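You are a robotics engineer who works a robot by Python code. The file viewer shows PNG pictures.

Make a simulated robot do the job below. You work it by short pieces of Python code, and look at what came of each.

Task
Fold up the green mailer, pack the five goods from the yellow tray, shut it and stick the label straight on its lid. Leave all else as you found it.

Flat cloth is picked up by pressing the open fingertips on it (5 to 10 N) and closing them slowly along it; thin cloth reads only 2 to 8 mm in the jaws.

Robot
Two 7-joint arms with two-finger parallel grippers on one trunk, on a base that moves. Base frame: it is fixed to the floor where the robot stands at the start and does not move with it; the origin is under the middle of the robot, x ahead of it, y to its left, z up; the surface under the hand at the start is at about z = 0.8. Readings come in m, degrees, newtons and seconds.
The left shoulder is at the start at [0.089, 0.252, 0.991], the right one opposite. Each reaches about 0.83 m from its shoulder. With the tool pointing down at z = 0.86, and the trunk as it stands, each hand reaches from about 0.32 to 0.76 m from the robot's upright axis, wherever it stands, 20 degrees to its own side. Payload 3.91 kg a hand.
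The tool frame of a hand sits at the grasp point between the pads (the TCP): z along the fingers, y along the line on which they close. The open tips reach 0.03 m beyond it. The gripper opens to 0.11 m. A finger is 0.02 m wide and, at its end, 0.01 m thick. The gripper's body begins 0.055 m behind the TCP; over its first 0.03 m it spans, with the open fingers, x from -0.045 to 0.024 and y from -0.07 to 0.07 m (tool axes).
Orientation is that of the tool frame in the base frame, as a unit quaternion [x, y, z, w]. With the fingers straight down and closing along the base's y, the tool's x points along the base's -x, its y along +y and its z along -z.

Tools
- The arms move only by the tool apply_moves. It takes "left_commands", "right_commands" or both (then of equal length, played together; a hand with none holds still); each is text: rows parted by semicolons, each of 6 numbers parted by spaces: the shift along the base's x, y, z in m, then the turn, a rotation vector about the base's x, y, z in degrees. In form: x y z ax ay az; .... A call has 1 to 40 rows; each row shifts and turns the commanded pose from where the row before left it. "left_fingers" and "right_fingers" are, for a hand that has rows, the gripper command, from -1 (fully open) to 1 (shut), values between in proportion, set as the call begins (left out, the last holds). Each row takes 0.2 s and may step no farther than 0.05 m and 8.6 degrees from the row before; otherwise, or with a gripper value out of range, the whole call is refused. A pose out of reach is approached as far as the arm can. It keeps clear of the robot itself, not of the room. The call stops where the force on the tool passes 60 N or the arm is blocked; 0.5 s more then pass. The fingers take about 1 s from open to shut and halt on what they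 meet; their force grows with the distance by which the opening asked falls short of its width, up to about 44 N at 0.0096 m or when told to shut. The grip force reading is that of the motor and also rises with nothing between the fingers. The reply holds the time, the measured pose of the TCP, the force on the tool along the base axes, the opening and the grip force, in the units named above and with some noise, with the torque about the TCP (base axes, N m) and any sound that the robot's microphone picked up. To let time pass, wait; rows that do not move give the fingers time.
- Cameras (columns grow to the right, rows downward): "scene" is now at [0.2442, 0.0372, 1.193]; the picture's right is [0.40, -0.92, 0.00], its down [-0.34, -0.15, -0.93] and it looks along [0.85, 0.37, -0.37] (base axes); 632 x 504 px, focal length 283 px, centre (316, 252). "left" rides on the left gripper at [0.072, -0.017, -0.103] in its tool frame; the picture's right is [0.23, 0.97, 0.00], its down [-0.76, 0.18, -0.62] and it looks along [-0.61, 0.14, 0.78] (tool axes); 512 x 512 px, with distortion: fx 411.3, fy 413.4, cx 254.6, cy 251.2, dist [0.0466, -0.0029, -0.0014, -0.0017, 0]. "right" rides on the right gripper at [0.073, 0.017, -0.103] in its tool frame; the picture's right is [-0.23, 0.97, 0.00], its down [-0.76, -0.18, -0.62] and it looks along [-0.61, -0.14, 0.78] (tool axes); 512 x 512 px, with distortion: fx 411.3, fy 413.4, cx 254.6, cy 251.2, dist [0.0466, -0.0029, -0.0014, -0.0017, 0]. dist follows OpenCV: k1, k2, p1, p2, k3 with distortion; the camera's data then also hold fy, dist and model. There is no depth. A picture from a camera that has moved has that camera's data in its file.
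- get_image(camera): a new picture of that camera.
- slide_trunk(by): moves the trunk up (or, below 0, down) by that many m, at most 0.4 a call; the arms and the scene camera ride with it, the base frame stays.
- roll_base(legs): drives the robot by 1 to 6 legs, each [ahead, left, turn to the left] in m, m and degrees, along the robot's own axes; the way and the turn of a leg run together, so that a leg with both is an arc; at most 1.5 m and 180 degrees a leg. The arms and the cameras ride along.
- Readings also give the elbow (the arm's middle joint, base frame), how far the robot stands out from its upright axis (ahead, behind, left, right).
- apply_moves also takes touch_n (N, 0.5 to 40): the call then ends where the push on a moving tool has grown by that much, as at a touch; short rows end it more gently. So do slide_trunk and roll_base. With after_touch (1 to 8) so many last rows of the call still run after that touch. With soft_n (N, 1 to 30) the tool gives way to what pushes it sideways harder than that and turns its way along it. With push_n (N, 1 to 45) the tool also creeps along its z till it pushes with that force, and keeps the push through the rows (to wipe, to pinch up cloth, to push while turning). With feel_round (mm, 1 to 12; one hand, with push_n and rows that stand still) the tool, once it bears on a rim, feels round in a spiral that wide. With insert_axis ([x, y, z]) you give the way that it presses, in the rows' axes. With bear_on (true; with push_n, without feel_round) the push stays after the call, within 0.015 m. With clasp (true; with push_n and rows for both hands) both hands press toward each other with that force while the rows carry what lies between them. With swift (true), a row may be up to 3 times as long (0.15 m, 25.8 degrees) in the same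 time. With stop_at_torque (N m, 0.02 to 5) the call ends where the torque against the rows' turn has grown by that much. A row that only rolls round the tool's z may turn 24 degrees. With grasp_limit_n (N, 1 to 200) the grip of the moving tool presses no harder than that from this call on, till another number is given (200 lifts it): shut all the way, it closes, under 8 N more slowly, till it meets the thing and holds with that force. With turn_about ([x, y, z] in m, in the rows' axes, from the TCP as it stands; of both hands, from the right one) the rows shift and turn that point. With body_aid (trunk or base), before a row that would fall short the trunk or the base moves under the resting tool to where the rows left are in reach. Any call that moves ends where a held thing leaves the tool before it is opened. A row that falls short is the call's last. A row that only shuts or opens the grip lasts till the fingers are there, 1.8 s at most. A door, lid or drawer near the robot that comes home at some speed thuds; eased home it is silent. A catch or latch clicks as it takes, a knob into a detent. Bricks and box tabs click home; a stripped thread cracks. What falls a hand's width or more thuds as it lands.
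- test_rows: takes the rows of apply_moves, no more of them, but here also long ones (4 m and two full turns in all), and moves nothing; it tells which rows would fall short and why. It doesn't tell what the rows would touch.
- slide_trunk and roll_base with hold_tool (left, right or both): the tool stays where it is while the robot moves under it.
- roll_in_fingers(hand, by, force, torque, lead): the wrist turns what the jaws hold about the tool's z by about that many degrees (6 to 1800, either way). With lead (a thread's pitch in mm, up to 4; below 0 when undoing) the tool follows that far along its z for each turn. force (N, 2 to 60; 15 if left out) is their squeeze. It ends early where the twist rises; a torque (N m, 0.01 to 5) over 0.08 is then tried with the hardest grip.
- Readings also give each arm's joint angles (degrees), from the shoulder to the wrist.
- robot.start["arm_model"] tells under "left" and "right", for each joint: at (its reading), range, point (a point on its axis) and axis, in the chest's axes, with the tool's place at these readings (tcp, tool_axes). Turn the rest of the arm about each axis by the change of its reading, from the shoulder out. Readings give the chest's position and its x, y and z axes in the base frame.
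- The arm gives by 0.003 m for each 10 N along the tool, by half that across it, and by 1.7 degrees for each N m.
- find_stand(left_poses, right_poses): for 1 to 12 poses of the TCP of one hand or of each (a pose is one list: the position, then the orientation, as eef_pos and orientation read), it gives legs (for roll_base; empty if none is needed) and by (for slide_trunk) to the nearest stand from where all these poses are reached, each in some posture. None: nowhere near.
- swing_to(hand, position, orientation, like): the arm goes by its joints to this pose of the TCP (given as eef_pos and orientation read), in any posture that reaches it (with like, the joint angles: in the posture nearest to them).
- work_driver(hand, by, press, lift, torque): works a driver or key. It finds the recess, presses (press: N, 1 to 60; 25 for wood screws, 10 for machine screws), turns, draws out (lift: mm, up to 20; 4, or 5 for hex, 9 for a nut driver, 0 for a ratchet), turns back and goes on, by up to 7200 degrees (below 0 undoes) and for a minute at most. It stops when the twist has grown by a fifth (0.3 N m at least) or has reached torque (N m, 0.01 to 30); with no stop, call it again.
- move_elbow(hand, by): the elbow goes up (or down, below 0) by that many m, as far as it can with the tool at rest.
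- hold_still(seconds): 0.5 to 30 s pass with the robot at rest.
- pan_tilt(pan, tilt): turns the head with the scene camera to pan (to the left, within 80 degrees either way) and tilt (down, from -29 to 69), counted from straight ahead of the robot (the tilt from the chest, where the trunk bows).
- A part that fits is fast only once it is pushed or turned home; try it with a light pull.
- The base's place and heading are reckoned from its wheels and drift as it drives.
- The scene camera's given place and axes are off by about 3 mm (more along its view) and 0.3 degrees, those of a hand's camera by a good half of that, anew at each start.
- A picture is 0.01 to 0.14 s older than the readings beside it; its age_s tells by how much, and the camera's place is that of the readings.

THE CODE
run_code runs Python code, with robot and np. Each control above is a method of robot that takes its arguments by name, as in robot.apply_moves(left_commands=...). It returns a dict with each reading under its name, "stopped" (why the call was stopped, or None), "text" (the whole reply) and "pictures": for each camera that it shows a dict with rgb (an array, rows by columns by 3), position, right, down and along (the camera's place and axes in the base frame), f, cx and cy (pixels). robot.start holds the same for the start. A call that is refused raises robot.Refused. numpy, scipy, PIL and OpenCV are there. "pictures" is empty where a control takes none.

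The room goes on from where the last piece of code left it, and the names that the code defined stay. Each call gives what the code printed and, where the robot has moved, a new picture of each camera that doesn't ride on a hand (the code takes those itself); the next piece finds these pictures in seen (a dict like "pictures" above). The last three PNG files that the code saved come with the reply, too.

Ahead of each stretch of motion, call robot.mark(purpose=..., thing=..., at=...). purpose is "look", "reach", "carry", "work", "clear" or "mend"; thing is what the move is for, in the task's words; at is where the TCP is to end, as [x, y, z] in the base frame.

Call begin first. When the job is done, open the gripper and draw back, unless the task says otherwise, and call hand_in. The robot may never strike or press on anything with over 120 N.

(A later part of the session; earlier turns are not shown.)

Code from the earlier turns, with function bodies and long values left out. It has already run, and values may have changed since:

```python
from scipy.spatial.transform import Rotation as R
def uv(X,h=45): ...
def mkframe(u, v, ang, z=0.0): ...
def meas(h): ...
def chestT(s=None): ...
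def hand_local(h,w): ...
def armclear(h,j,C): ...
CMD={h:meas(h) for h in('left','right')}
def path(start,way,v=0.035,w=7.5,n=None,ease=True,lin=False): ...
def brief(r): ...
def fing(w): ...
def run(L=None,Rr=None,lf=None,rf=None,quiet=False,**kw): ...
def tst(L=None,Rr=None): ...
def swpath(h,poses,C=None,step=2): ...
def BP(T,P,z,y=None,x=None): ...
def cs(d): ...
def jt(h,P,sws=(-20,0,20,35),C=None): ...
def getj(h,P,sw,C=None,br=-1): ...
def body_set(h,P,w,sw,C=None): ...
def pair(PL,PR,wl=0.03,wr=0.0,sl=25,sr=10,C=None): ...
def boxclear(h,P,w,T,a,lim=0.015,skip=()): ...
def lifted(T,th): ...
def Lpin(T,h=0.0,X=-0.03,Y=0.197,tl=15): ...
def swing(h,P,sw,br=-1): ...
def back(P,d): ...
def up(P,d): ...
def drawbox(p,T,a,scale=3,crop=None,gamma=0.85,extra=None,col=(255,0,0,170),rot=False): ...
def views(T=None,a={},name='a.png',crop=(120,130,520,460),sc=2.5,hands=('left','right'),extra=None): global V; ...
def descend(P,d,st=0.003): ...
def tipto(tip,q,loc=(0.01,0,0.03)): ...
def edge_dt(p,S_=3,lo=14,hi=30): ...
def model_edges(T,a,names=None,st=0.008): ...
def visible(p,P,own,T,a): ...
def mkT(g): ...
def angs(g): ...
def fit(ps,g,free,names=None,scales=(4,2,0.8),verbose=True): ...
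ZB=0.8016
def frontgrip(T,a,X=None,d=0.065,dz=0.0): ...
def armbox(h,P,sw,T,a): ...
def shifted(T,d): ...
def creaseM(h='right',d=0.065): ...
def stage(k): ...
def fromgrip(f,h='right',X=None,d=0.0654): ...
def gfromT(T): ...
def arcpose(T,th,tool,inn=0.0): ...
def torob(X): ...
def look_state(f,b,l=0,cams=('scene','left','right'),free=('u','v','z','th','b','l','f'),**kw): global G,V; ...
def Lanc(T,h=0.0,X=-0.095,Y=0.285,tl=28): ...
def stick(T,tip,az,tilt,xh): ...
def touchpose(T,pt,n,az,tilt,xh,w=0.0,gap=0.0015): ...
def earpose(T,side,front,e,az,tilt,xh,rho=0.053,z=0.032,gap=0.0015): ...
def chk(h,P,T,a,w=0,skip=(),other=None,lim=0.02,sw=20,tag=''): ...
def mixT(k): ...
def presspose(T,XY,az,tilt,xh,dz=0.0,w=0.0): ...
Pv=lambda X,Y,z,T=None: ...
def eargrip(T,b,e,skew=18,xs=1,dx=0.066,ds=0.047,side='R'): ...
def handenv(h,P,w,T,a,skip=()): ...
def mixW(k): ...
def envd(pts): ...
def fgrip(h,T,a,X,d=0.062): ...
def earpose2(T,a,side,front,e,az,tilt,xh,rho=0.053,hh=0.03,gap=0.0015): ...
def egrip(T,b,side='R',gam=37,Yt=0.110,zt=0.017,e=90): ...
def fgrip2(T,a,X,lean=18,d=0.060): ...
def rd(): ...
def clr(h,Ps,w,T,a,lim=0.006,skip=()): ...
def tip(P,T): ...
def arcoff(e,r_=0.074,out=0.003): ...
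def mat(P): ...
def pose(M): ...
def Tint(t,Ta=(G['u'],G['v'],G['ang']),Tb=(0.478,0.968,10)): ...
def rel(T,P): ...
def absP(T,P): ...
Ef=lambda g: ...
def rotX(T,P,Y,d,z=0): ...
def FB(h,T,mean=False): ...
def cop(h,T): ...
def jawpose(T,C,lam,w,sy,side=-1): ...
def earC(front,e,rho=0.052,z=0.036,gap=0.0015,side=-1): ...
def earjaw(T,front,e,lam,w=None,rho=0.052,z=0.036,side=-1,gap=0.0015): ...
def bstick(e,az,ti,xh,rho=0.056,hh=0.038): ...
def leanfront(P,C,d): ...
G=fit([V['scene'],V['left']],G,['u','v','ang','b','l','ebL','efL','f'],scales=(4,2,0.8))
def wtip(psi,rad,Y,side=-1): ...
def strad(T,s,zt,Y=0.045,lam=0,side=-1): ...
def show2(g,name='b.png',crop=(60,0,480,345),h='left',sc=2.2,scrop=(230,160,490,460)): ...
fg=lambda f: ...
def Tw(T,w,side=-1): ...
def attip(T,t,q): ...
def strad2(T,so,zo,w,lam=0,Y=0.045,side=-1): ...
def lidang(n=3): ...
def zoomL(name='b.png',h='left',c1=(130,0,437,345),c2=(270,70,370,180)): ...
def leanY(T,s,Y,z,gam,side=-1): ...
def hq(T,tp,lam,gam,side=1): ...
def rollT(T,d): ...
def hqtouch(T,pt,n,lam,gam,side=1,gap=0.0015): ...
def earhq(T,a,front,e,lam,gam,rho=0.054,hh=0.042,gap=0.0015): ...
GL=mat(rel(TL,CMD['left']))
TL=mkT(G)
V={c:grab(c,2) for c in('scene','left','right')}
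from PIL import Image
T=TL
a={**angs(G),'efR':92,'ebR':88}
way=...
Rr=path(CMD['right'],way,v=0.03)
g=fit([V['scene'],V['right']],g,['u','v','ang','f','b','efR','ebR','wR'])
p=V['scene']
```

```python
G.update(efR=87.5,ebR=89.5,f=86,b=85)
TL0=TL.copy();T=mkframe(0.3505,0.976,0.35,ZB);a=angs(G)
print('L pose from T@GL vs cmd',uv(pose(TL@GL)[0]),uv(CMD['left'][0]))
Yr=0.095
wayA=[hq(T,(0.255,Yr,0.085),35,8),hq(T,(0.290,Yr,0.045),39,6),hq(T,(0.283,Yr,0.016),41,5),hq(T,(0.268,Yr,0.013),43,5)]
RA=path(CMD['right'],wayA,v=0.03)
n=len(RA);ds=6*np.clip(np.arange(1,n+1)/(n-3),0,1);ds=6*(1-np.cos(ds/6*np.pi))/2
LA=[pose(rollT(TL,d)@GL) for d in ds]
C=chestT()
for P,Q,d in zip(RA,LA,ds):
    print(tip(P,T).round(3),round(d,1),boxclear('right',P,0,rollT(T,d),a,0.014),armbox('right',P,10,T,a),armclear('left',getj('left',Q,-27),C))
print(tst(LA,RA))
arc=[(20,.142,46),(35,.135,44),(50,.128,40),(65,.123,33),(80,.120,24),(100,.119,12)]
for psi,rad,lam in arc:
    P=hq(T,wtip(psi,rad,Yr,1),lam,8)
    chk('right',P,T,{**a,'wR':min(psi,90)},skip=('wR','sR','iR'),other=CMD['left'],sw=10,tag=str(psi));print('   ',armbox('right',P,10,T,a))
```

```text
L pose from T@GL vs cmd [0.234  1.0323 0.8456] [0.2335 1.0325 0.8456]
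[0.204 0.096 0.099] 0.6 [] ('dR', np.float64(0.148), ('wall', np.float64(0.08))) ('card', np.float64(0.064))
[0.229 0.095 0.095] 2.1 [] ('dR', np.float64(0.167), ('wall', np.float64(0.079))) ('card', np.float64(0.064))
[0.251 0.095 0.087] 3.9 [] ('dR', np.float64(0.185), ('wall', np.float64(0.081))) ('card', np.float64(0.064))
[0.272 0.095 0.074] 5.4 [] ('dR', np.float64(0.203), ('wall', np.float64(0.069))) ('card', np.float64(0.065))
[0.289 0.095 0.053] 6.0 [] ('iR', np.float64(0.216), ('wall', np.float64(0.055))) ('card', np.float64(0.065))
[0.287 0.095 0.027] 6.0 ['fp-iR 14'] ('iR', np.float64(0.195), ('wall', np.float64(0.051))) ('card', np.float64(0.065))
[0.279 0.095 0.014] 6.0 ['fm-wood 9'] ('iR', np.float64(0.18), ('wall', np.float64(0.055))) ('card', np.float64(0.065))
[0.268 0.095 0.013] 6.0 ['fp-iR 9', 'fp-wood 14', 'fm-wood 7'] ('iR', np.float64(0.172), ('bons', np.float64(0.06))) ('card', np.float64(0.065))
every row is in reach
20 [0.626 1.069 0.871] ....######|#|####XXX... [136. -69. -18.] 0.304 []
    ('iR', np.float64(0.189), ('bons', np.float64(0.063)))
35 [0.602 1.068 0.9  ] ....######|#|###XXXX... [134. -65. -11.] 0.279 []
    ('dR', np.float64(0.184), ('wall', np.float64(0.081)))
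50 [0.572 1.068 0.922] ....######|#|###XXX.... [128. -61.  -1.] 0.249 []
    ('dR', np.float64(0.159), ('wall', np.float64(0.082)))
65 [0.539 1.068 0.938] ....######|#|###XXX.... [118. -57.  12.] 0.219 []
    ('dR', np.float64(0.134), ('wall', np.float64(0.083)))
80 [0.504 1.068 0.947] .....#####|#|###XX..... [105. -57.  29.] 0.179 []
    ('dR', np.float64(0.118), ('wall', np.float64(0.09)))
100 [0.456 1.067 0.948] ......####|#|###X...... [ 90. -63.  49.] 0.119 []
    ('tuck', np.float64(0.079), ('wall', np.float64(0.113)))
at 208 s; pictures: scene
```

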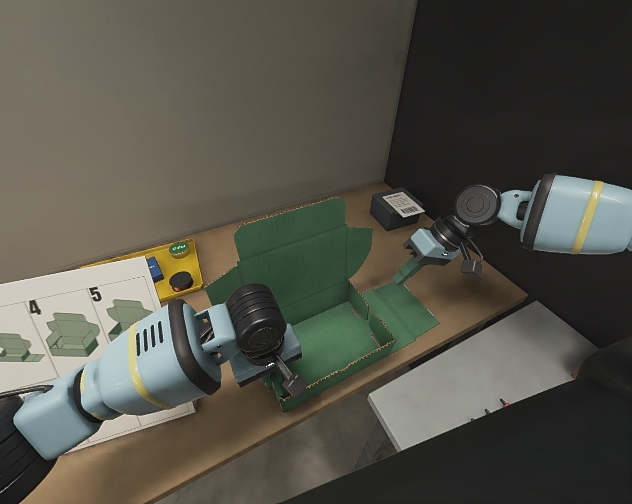

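```python
robot.mark(purpose='reach',thing='right side wing of the green mailer',at=[float(x) for x in RA[-1][0]])
r=run(LA[:7],RA[:7])
Tn=rollT(T,6)
views(Tn,a,'a.png',crop=(200,160,520,440),sc=3)
```

```text
t=209.7 stopped=None
 l [0.2294 1.0345 0.8479] dcmd [0.2 2.3 1.9] 0.2deg F(uv) [ 0.1  0.3 -0.4] T(uv) [-0.07  0.16 -0.01] w 0.0089 ff 44.6 | j [ 76.  15. -78. 102.  57. -93.  91.] sw -28 card 0.064
 r [0.6512 1.0681 0.8387] dcmd [ 2.5 -2.2  0.6] 0.2deg F(uv) [ 1.   0.6 -1.2] T(uv) [-0.01 -0.01 -0.04] w 0.0000 ff 33.5 | j [ 91.  60. -98.  62. 138. -70. -24.] sw 18 wall 0.052
 EXTRA: left joints allow a turn about the tool's z of: [270.0, -100.0] | right joints allow a turn about the tool's z of: [200.0, -150.0] chest z 1.197
at 210 s; pictures: scene, a.png
```

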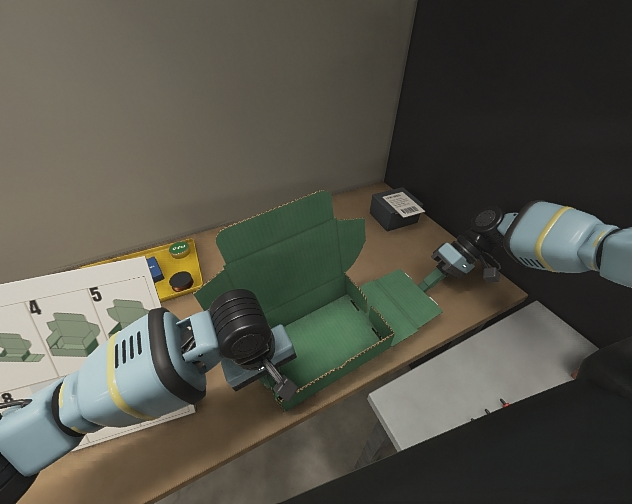

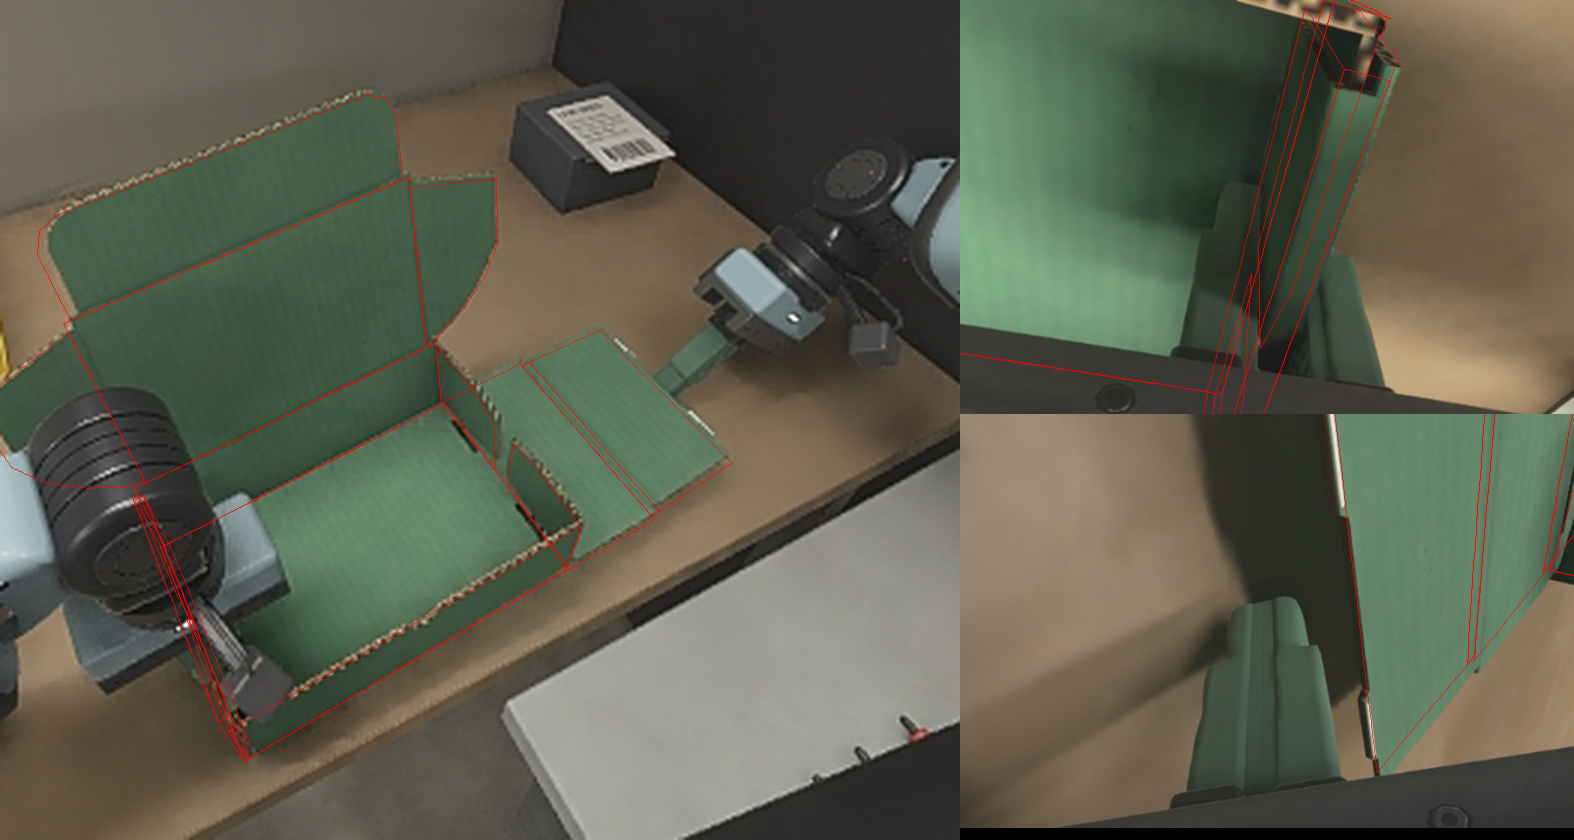

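```python
Yr=0.092
arc=[(6,.145,44,5),(20,.141,45,5),(35,.135,44,6),(50,.128,40,6),(65,.123,33,7),(80,.120,24,8),(100,.119,12,8)]
wayB=[hq(T,wtip(psi,rad,Yr,1),lam,gam) for psi,rad,lam,gam in arc]
RB=path(CMD['right'],wayB,v=0.02,w=5)
n=len(RB);ds=6*(1+np.cos(np.clip((np.arange(1,n+1)-1.5)/5,0,1)*np.pi))/2
LB=[pose(rollT(TL,d)@GL) for d in ds]
for P,Q,d in zip(RB,LB,ds):
    t=tip(P,T);print(t.round(3),round(d,1),boxclear('right',P,0,rollT(T,d),a,0.014,skip=('wR','sR','iR')),armbox('right',P,14,T,a),pair(Q,P,0.009,0,-27,14)[0])
print(robot.test_rows.__doc__ if 0 else tst(LB,RB))
```

```text
[0.268 0.093 0.015] 6.0 ['fm-wood 9'] ('iR', np.float64(0.173), ('wall', np.float64(0.061))) 0.316
[0.26  0.092 0.024] 5.9 [] ('iR', np.float64(0.175), ('wall', np.float64(0.066))) 0.316
[0.255 0.092 0.045] 4.8 [] ('iR', np.float64(0.189), ('wall', np.float64(0.069))) 0.314
[0.246 0.092 0.061] 3.0 [] ('dR', np.float64(0.195), ('wall', np.float64(0.073))) 0.3
[0.235 0.092 0.074] 1.2 [] ('dR', np.float64(0.185), ('wall', np.float64(0.079))) 0.284
[0.222 0.092 0.086] 0.1 [] ('dR', np.float64(0.174), ('wall', np.float64(0.085))) 0.269
[0.208 0.092 0.095] 0.0 [] ('dR', np.float64(0.161), ('wall', np.float64(0.084))) 0.254
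[0.193 0.092 0.103] 0.0 [] ('dR', np.float64(0.149), ('wall', np.float64(0.083))) 0.239
[0.179 0.092 0.11 ] 0.0 [] ('dR', np.float64(0.137), ('wall', np.float64(0.084))) 0.224
[0.164 0.092 0.114] 0.0 [] ('dR', np.float64(0.128), ('wall', np.float64(0.086))) 0.209
[0.148 0.092 0.118] 0.0 [] ('dR', np.float64(0.122), ('wall', np.float64(0.089))) 0.188
[0.133 0.092 0.118] 0.0 [] ('tuck', np.float64(0.113), ('wall', np.float64(0.095))) 0.165
[0.117 0.092 0.118] 0.0 [] ('tuck', np.float64(0.096), ('wall', np.float64(0.103))) 0.143
[0.106 0.092 0.117] 0.0 [] ('tuck', np.float64(0.086), ('wall', np.float64(0.111))) 0.126
[0.1   0.092 0.117] 0.0 [] ('tuck', np.float64(0.082), ('wall', np.float64(0.115))) 0.119
every row is in reach
at 210 s; pictures: scene
```

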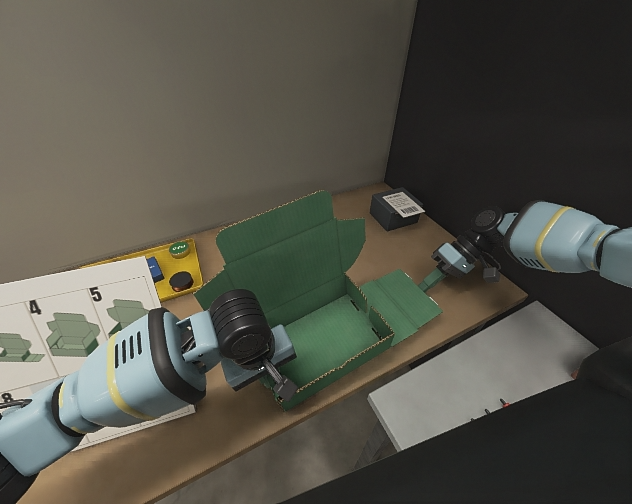

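```python
robot.mark(purpose='work',thing='fold up the right side wall of the green mailer',at=[float(x) for x in RB[-1][0]])
r=run(LB,RB)
a={**angs(G),'wR':90,'s1R':20,'s2R':20,'efR':90,'ebR':90}
views(T,a,'a.png',crop=(200,160,520,440),sc=3)
print(tip(meas('right'),T))
```

```text
t=213.1 stopped=None
 l [0.2316 1.0348 0.8458] dcmd [-2.3  2.5  0.2] 0.8deg F(uv) [-3.6  0.6  1. ] T(uv) [-0.11 -0.25  0.15] w 0.0089 ff 43.9 | j [ 78.  12. -79.  99.  58. -97.  92.] sw -27 card 0.063
 r [0.459  1.064  0.9478] dcmd [ 2.5 -0.5 -0.1] 0.6deg F(uv) [ 3.3 -0.6 -1. ] T(uv) [ 0.01 -0.13  0.03] w 0.0000 ff 34.3 | j [ 119.   55. -110.  114.   90.  -62.   49.] sw 12 wall 0.112
 EXTRA: left joints allow a turn about the tool's z of: [270.0, -90.0] | right joints allow a turn about the tool's z of: [120.0, -220.0] chest z 1.197
[0.1031 0.0916 0.1171]
at 213 s; pictures: scene, a.png
```

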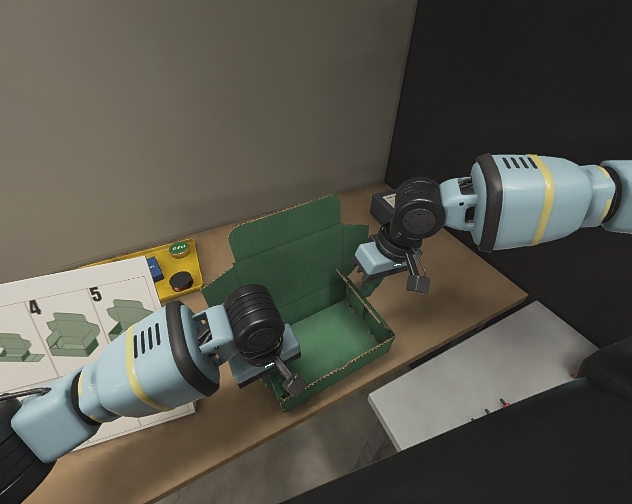

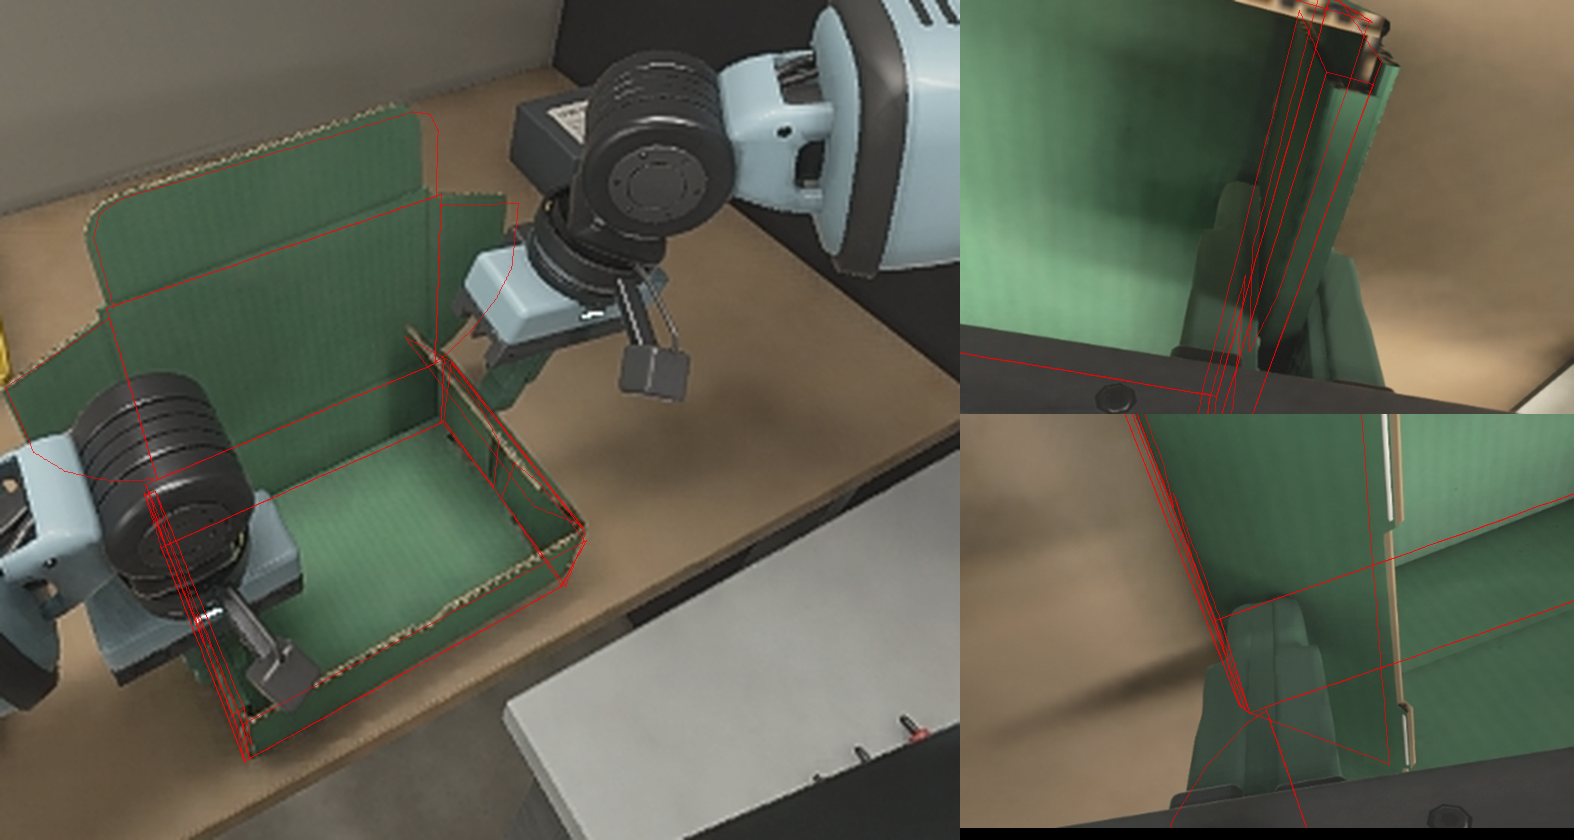

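```python
g={**G,'u':0.349,'v':0.977,'ang':0.8,'wR':90,'s1R':20,'s2R':22,'efR':90,'ebR':90,'ro':-0.5}
g=fit([V['scene'],V['right']],g,['u','v','ang','ro','f','b','s2R'])
show2(g,'b.png',crop=(120,0,512,345),h='right',sc=2.2,scrop=(200,180,440,430))
Tg=mat(meas('left'))@np.linalg.inv(GL);print(uv(Tg[:3,3]),R.from_matrix((np.linalg.inv(mkframe(0,0,0,0))@Tg)[:3,:3]).as_euler('zyx',degrees=True))
```

```text
{'u': 0.3506, 'v': 0.9802, 'ang': 0.3, 'ro': -1.0, 'f': 84.7, 'b': 84.8, 's2R': 25.4} med 1.08 inl 0.47 472
[0.3497 0.9794 0.8033] [ 1.0248 -0.7236 -0.0425]
at 213 s; pictures: b.png
```

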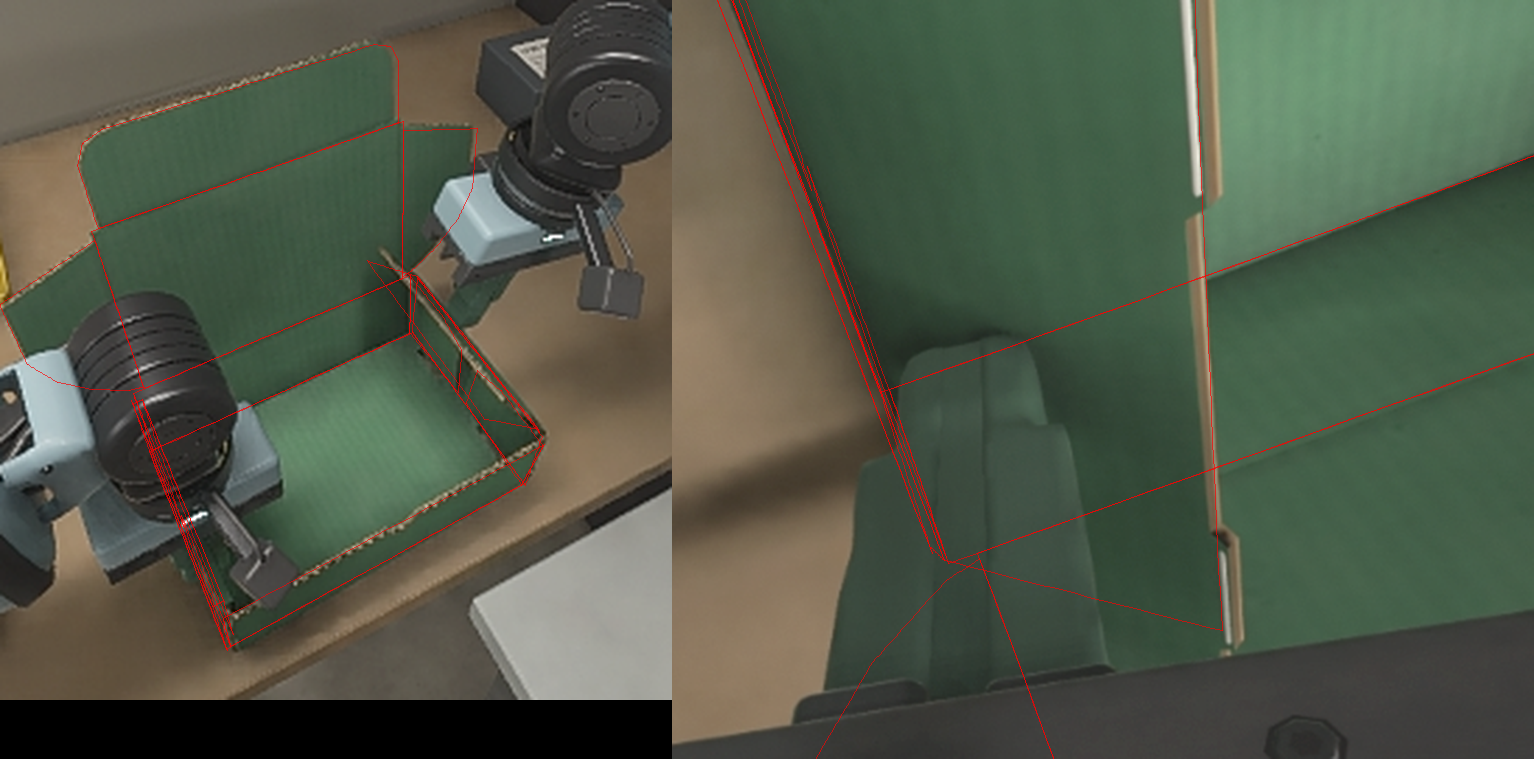

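```python
T=mkframe(0.3508,0.9797,0.5,ZB);a={**angs(G),'f':85,'b':85,'wR':90,'s1R':88,'s2R':92,'efR':90,'ebR':90}
print({k:(v.min(0).round(3),v.max(0).round(3)) for k,v in hand_local('right',0.009).items()})
for Y,gam,zt in[(0.10,28,0.011),(0.115,28,0.011),(0.115,30,0.011),(0.12,26,0.009),(0.115,31,0.009)]:
    P=hq(T,(0.1175,Y,zt),0,gam)
    chk('right',P,T,a,0.009,skip=('wR','sR','iR','efR','ebR'),other=CMD['left'],sw=12,tag=str((Y,gam,zt)));print('  ',armbox('right',P,12,T,a))
```

```text
{'fp': (array([-0.01 ,  0.004, -0.055]), array([0.01 , 0.018, 0.03 ])), 'fm': (array([-0.01 , -0.018, -0.055]), array([ 0.01 , -0.004,  0.03 ])), 'body': (array([-0.045, -0.062, -0.112]), array([ 0.024,  0.062, -0.055])), 'cam': (array([ 0.054, -0.01 , -0.146]), array([ 0.112,  0.048, -0.088])), 'wrist': (array([-0.056, -0.056, -0.245]), array([ 0.055,  0.055, -0.094]))}
(0.1, 28, 0.011) [0.468 1.067 0.839] kkkkkk####|#|###X...... [ 39. -57.  75.] 0.11 ['fp-base 6', 'fm-base 6', 'cam-front 18', 'body-efR 3', 'body-wR 4', 'body-sR 2', 'body-iR 4', 'fp-wood 8', 'fm-wood 8']
   ('sR', np.float64(0.077), ('bons', np.float64(0.104)))
(0.115, 28, 0.011) [0.467 1.082 0.839] kkkkkk####|#|###X...... [ 40. -56.  73.] 0.11 ['fp-base 6', 'fm-base 6', 'cam-front 8', 'body-efR 7', 'cam-efR 15', 'body-wR 4', 'cam-wR 16', 'body-sR 2', 'cam-sR 16', 'body-iR 4', 'cam-iR 16', 'fp-wood 8', 'fm-wood 8']
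   ('sR', np.float64(0.077), ('bons', np.float64(0.109)))
(0.115, 30, 0.011) [0.467 1.081 0.839] kkkkkk####|#|###X...... [ 37. -55.  75.] 0.11 ['fp-base 6', 'fm-base 6', 'cam-front 6', 'body-efR 4', 'cam-efR 12', 'body-wR 4', 'cam-wR 15', 'body-sR 1', 'cam-sR 16', 'body-iR 3', 'cam-iR 16', 'fp-wood 8', 'fm-wood 8']
   ('sR', np.float64(0.073), ('bons', np.float64(0.105)))
(0.12, 26, 0.009) [0.467 1.088 0.838] kkkkkk####|#|###X...... [ 44. -56.  71.] 0.11 ['fp-base 5', 'fm-base 5', 'cam-front 6', 'body-efR 10', 'cam-efR 13', 'body-wR 4', 'cam-wR 16', 'body-sR 2', 'cam-sR 13', 'body-iR 4', 'cam-iR 13', 'fp-wood 6', 'fm-wood 6']
   ('sR', np.float64(0.078), ('bons', np.float64(0.113)))
(0.115, 31, 0.009) [0.467 1.08  0.836] kkkkkk####|#|###X...... [ 35. -55.  77.] 0.11 ['fp-base 4', 'fm-base 4', 'cam-front 4', 'body-efR 1', 'cam-efR 10', 'body-wR 3', 'cam-wR 15', 'body-sR 0', 'cam-sR 15', 'body-iR 3', 'cam-iR 15', 'fp-wood 5', 'fm-wood 5']
   ('sR', np.float64(0.069), ('bons', np.float64(0.102)))
at 213 s; pictures: none, as the robot has not moved
```

```python
way=[hq(T,(.108,.093,.104),8,10),hq(T,(.105,.094,.094),4,12),hq(T,(.102,.095,.085),1,14),hq(T,(.100,.096,.074),0,16),hq(T,(.098,.097,.062),0,18),hq(T,(.096,.098,.053),0,20),hq(T,(.095,.099,.046),0,21)]
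RC=way+[way[-1]]
print(tip(CMD['right'],T), tst(None,RC))
for P in RC: print(boxclear('right',P,0.057,T,{**a,'s1R':45,'s2R':45},0.012,skip=('sR','iR')))
robot.mark(purpose='work',thing='roll the right inner wall of the green mailer over the ears',at=[float(x) for x in RC[-1][0]])
r=run(None,RC[:4],rf=fing(0.057))
print(tip(meas('right'),T),FB('right',T))
views(T,{**a,'s1R':45,'s2R':45},'a.png',crop=(250,200,470,400),sc=4)
```

```text
[0.1002 0.088  0.1172] every row is in reach
[]
[]
[]
['fm-wR 8']
['fm-ebR 8', 'fm-wR 5']
['fm-ebR 6', 'fm-wR 3']
['fm-ebR 5', 'fm-wR 2']
['fm-ebR 5', 'fm-wR 2']
t=214.2 stopped=None
 l [0.2322 1.0348 0.8457] dcmd [-1.8  2.5  0.1] 0.5deg F(uv) [-1.3  1.5 -0.8] T(uv) [-0.13  0.02  0.27] w 0.0089 ff 43.9 | j [ 78.  12. -79.  98.  58. -97.  92.] sw -27 card 0.063
 r [0.4513 1.0683 0.9051] dcmd [ 1.2 -0.   0.7] 0.3deg F(uv) [ 1.1 -0.8  2.1] T(uv) [-0.03  0.04  0.04] w 0.0573 ff 0.1 | j [ 116.   50. -115.  118.   67.  -62.   66.] sw 15 wall 0.129
 EXTRA: right joints allow a turn about the tool's z of: [110.0, -250.0] chest z 1.197
[0.1012 0.0959 0.0746] (array([ 1.1, -0.9,  2.1]), array([-0.03,  0.04,  0.04]))
at 214 s; pictures: scene, a.png
```

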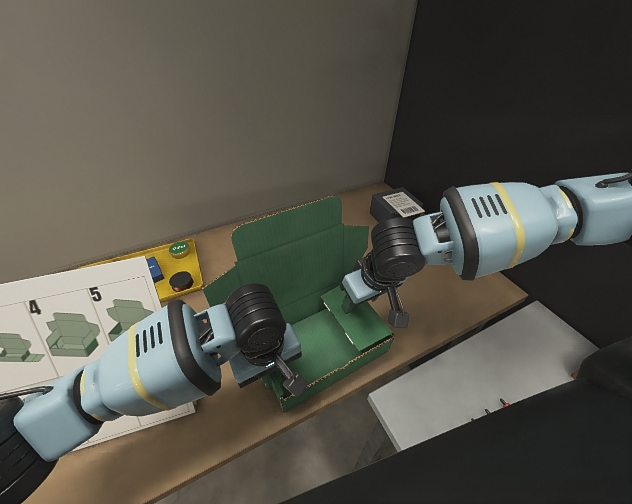

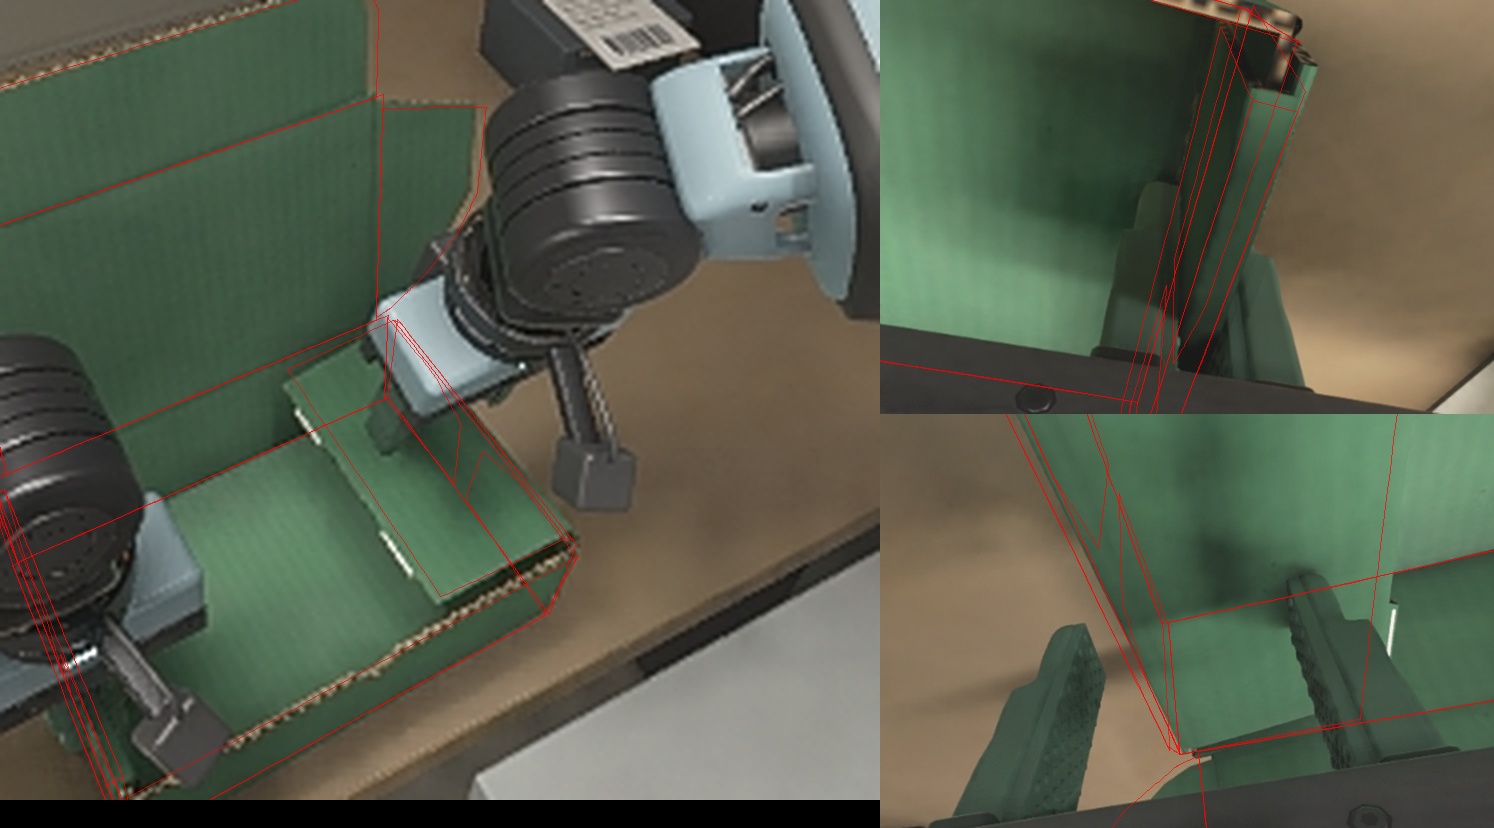

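```python
r=run(None,RC[4:7])
print(tip(meas('right'),T),FB('right',T))
views(T,{**a,'s1R':60,'s2R':65},'a.png',crop=(250,200,470,400),sc=4)
```

```text
t=215.1 stopped=None
 l [0.2336 1.0341 0.8465] dcmd [-0.4  1.8  0.9] 0.4deg F(uv) [-0.4  1.2 -0.5] T(uv) [-0.1  -0.06  0.23] w 0.0089 ff 43.6 | j [ 78.  11. -79.  99.  58. -98.  92.] sw -27 card 0.062
 r [0.4455 1.0694 0.8756] dcmd [ 0.5  0.7 -0. ] 0.5deg F(uv) [0.2 0.5 2.5] T(uv) [ 0.01  0.06 -0.02] w 0.0574 ff 0.2 | j [ 112.   49. -117.  119.   56.  -59.   73.] sw 16 wall 0.130
 EXTRA: right joints allow a turn about the tool's z of: [110.0, -260.0] chest z 1.194
[0.0954 0.0996 0.046 ] (array([0.2, 0.5, 2.5]), array([ 0.01,  0.06, -0.02]))
at 215 s; pictures: scene, a.png
```

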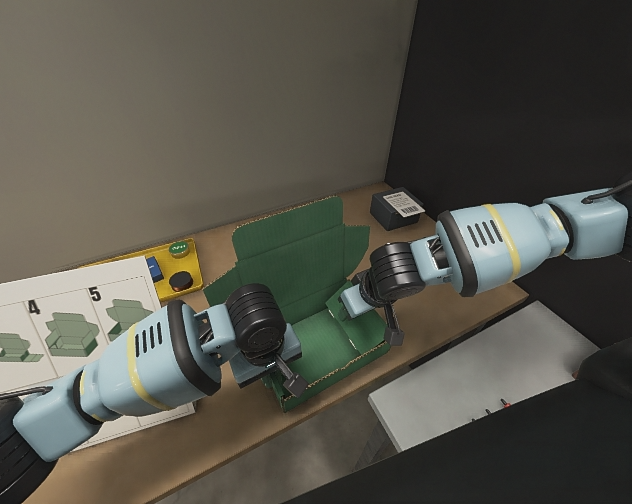

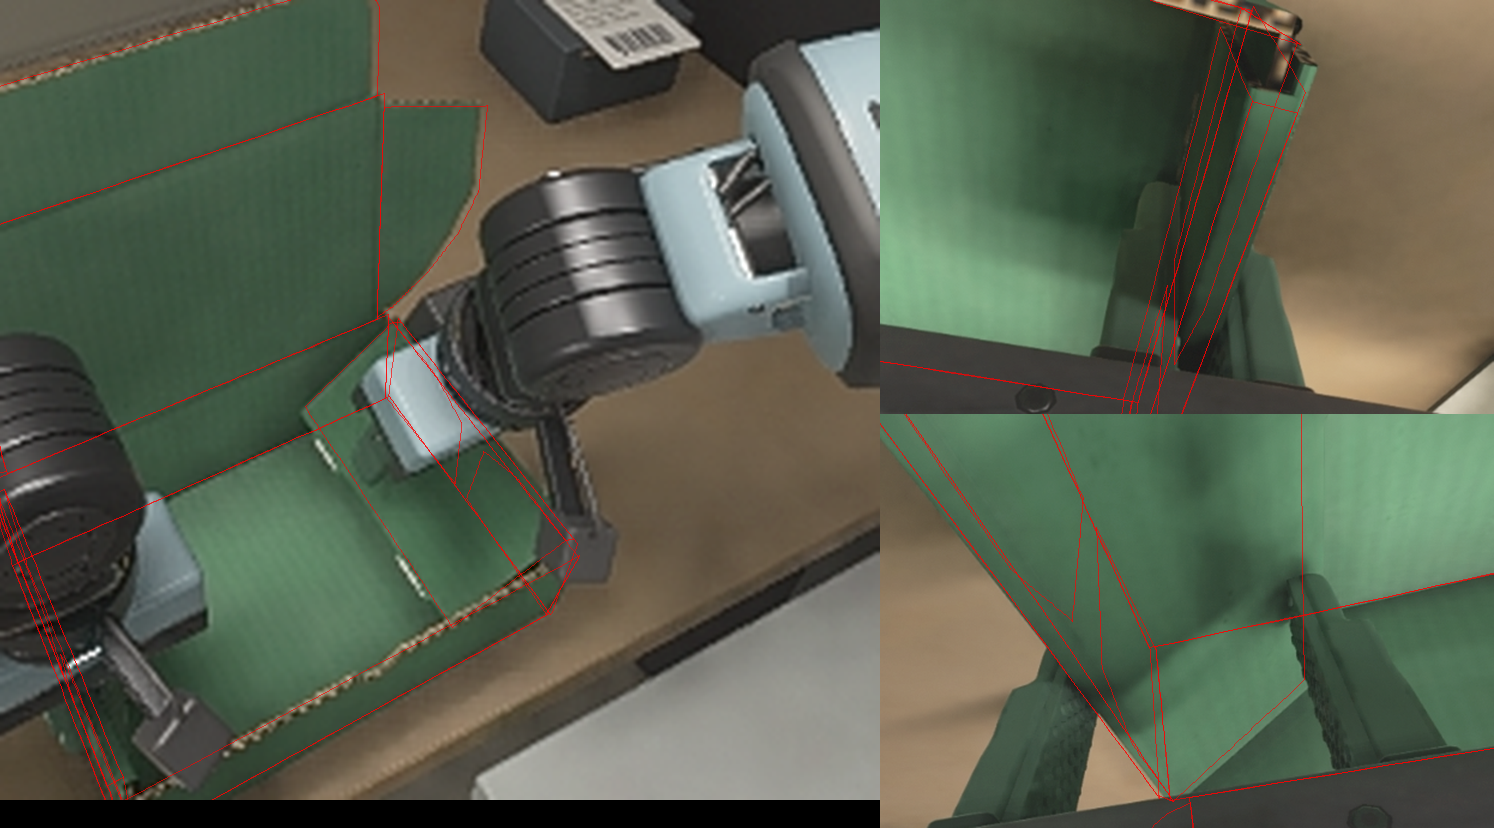

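```python
W1=[hq(T,(.0995,.0995,.039),0,23),hq(T,(.1035,.10,.032),0,24.5)]
r=run(None,W1,rf=fing(0.040))
print(tip(meas('right'),T),FB('right',T))
if abs(FB('right',T)[0]).max()<8:
    W2=[hq(T,(.1075,.10,.028),0,25.5),hq(T,(.1115,.10,.025),0,26)]
    r=run(None,W2,rf=fing(0.024),grasp_limit_n=16)
    print(tip(meas('right'),T),FB('right',T))
views(T,{**a,'s1R':80,'s2R':85},'a.png',crop=(250,200,470,400),sc=4)
```

```text
t=216.0 stopped=None
 l [0.2336 1.034  0.8466] dcmd [-0.4  1.7  1. ] 0.2deg F(uv) [ 0.1  0.7 -2.7] T(uv) [-0.29  0.02 -0.02] w 0.0089 ff 44.5 | j [ 78.  11. -79.  99.  58. -98.  92.] sw -27 card 0.062
 r [0.4513 1.0679 0.8608] dcmd [-2.3 -0.3 -0.1] 0.3deg F(uv) [-1.3 -0.8  4. ] T(uv) [0.01 0.03 0.03] w 0.0403 ff 1.5 | j [ 110.   51. -117.  120.   48.  -57.   76.] sw 16 wall 0.124
 EXTRA: right joints allow a turn about the tool's z of: [110.0, -270.0] chest z 1.194
[0.1012 0.0998 0.0319] (array([-1.3, -0.8,  4. ]), array([0.01, 0.03, 0.03]))
t=217.0 stopped=None
 l [0.2342 1.0341 0.8466] dcmd [0.2 1.8 1. ] 0.3deg F(uv) [ 2.1 -0.8 -0.4] T(uv) [-0.04  0.02 -0.04] w 0.0089 ff 44.4 | j [ 78.  11. -79.  99.  58. -98.  92.] sw -27 card 0.063
 r [0.4609 1.0666 0.8534] dcmd [-0.6 -0.9 -0.2] 0.5deg F(uv) [-2.9  0.1 -0.2] T(uv) [-0.01  0.04  0.03] w 0.0273 ff 1.0 | j [ 108.   52. -118.  120.   44.  -56.   77.] sw 16 wall 0.119
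 EXTRA: right joints allow a turn about the tool's z of: [110.0, -270.0] chest z 1.194
[0.1107 0.0992 0.0249] (array([-2.9,  0.1, -0.2]), array([-0.01,  0.04,  0.03]))
at 217 s; pictures: scene, a.png
```

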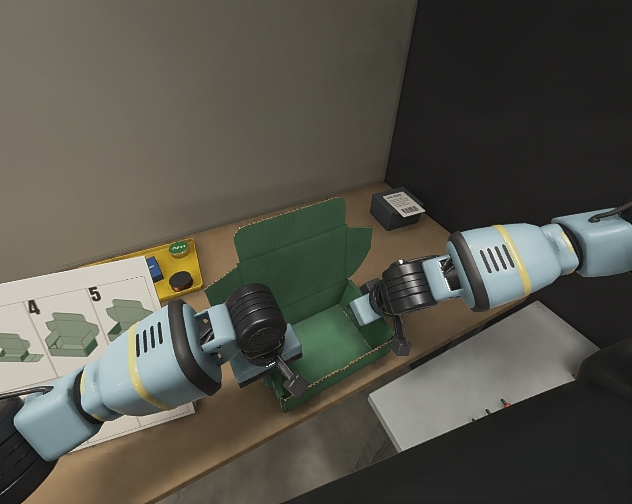

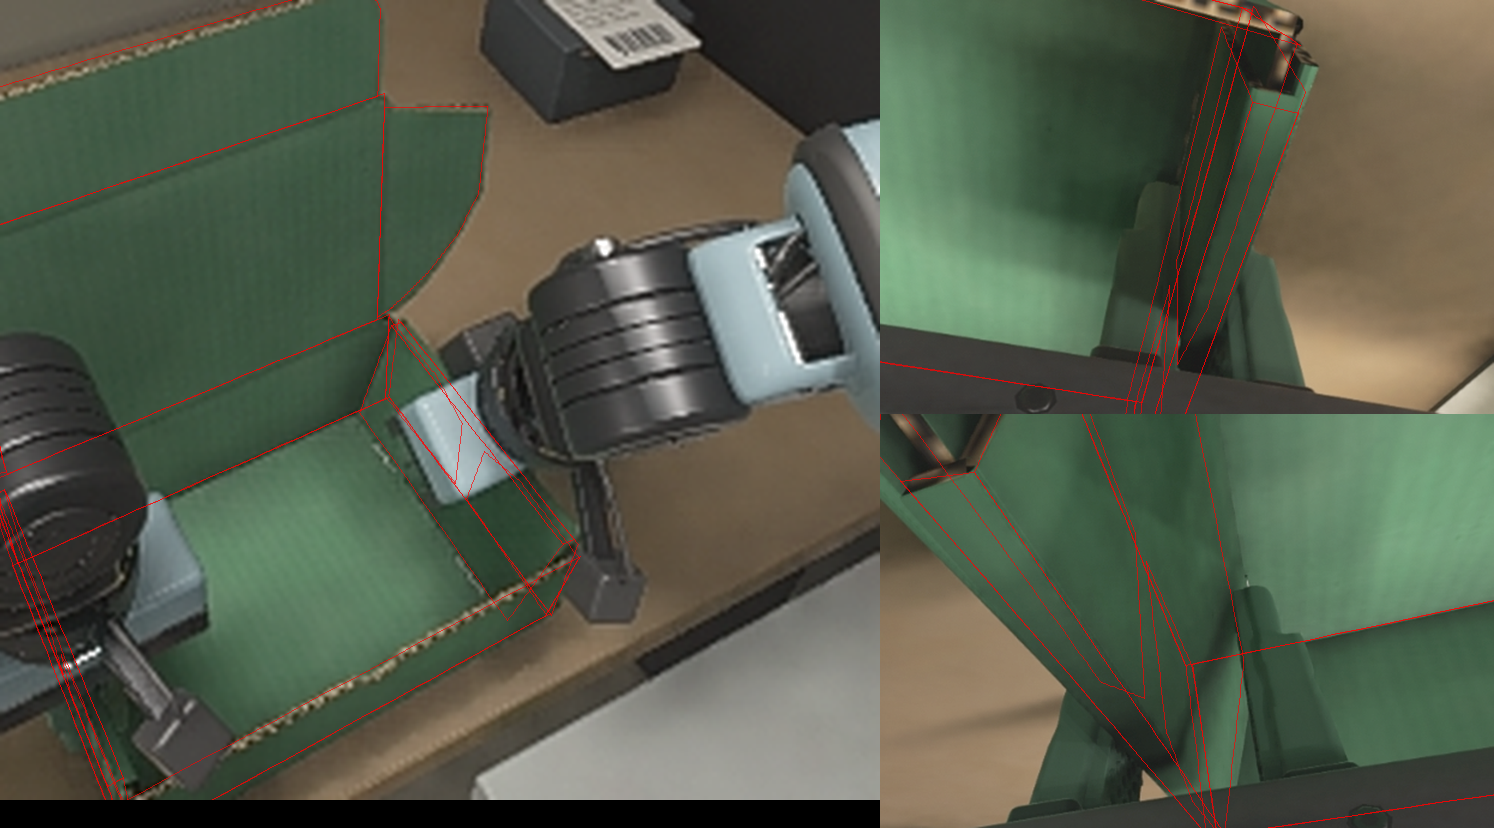

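```python
W3=[hq(T,(.114,.10,.022),0,26.5),hq(T,(.116,.10,.020),0,27),hq(T,(.1178,.10,.0185),0,27)]
r=run(None,W3+[W3[-1]],rf=1,grasp_limit_n=16)
print(tip(meas('right'),T),FB('right',T))
views(T,a,'a.png',crop=(250,200,470,400),sc=4)
Image.fromarray(V['right']['rgb'][:345]).resize((1280,862),Image.LANCZOS).save('b.png')
```

```text
t=218.5 stopped=None
 l [0.234  1.0334 0.8461] dcmd [-0.   1.2  0.5] 0.2deg F(uv) [ 7.   2.2 -1.7] T(uv) [-0.16  0.11  0.08] w 0.0089 ff 44.3 | j [ 78.  11. -79.  98.  58. -98.  92.] sw -27 card 0.063
 r [0.4619 1.0658 0.8529] dcmd [-6.  -1.4  6.1] 1.8deg F(uv) [-12.7  -3.   15.8] T(uv) [-0.06  0.59  0.04] w 0.0238 ff 13.0 | j [ 108.   53. -119.  120.   42.  -53.   77.] sw 17 wall 0.118
 EXTRA: right joints allow a turn about the tool's z of: [110.0, -270.0] chest z 1.196
[0.1109 0.099  0.0247] (array([-12.8,  -2.9,  15.8]), array([-0.05,  0.59,  0.04]))
at 218 s; pictures: scene, a.png, b.png
```

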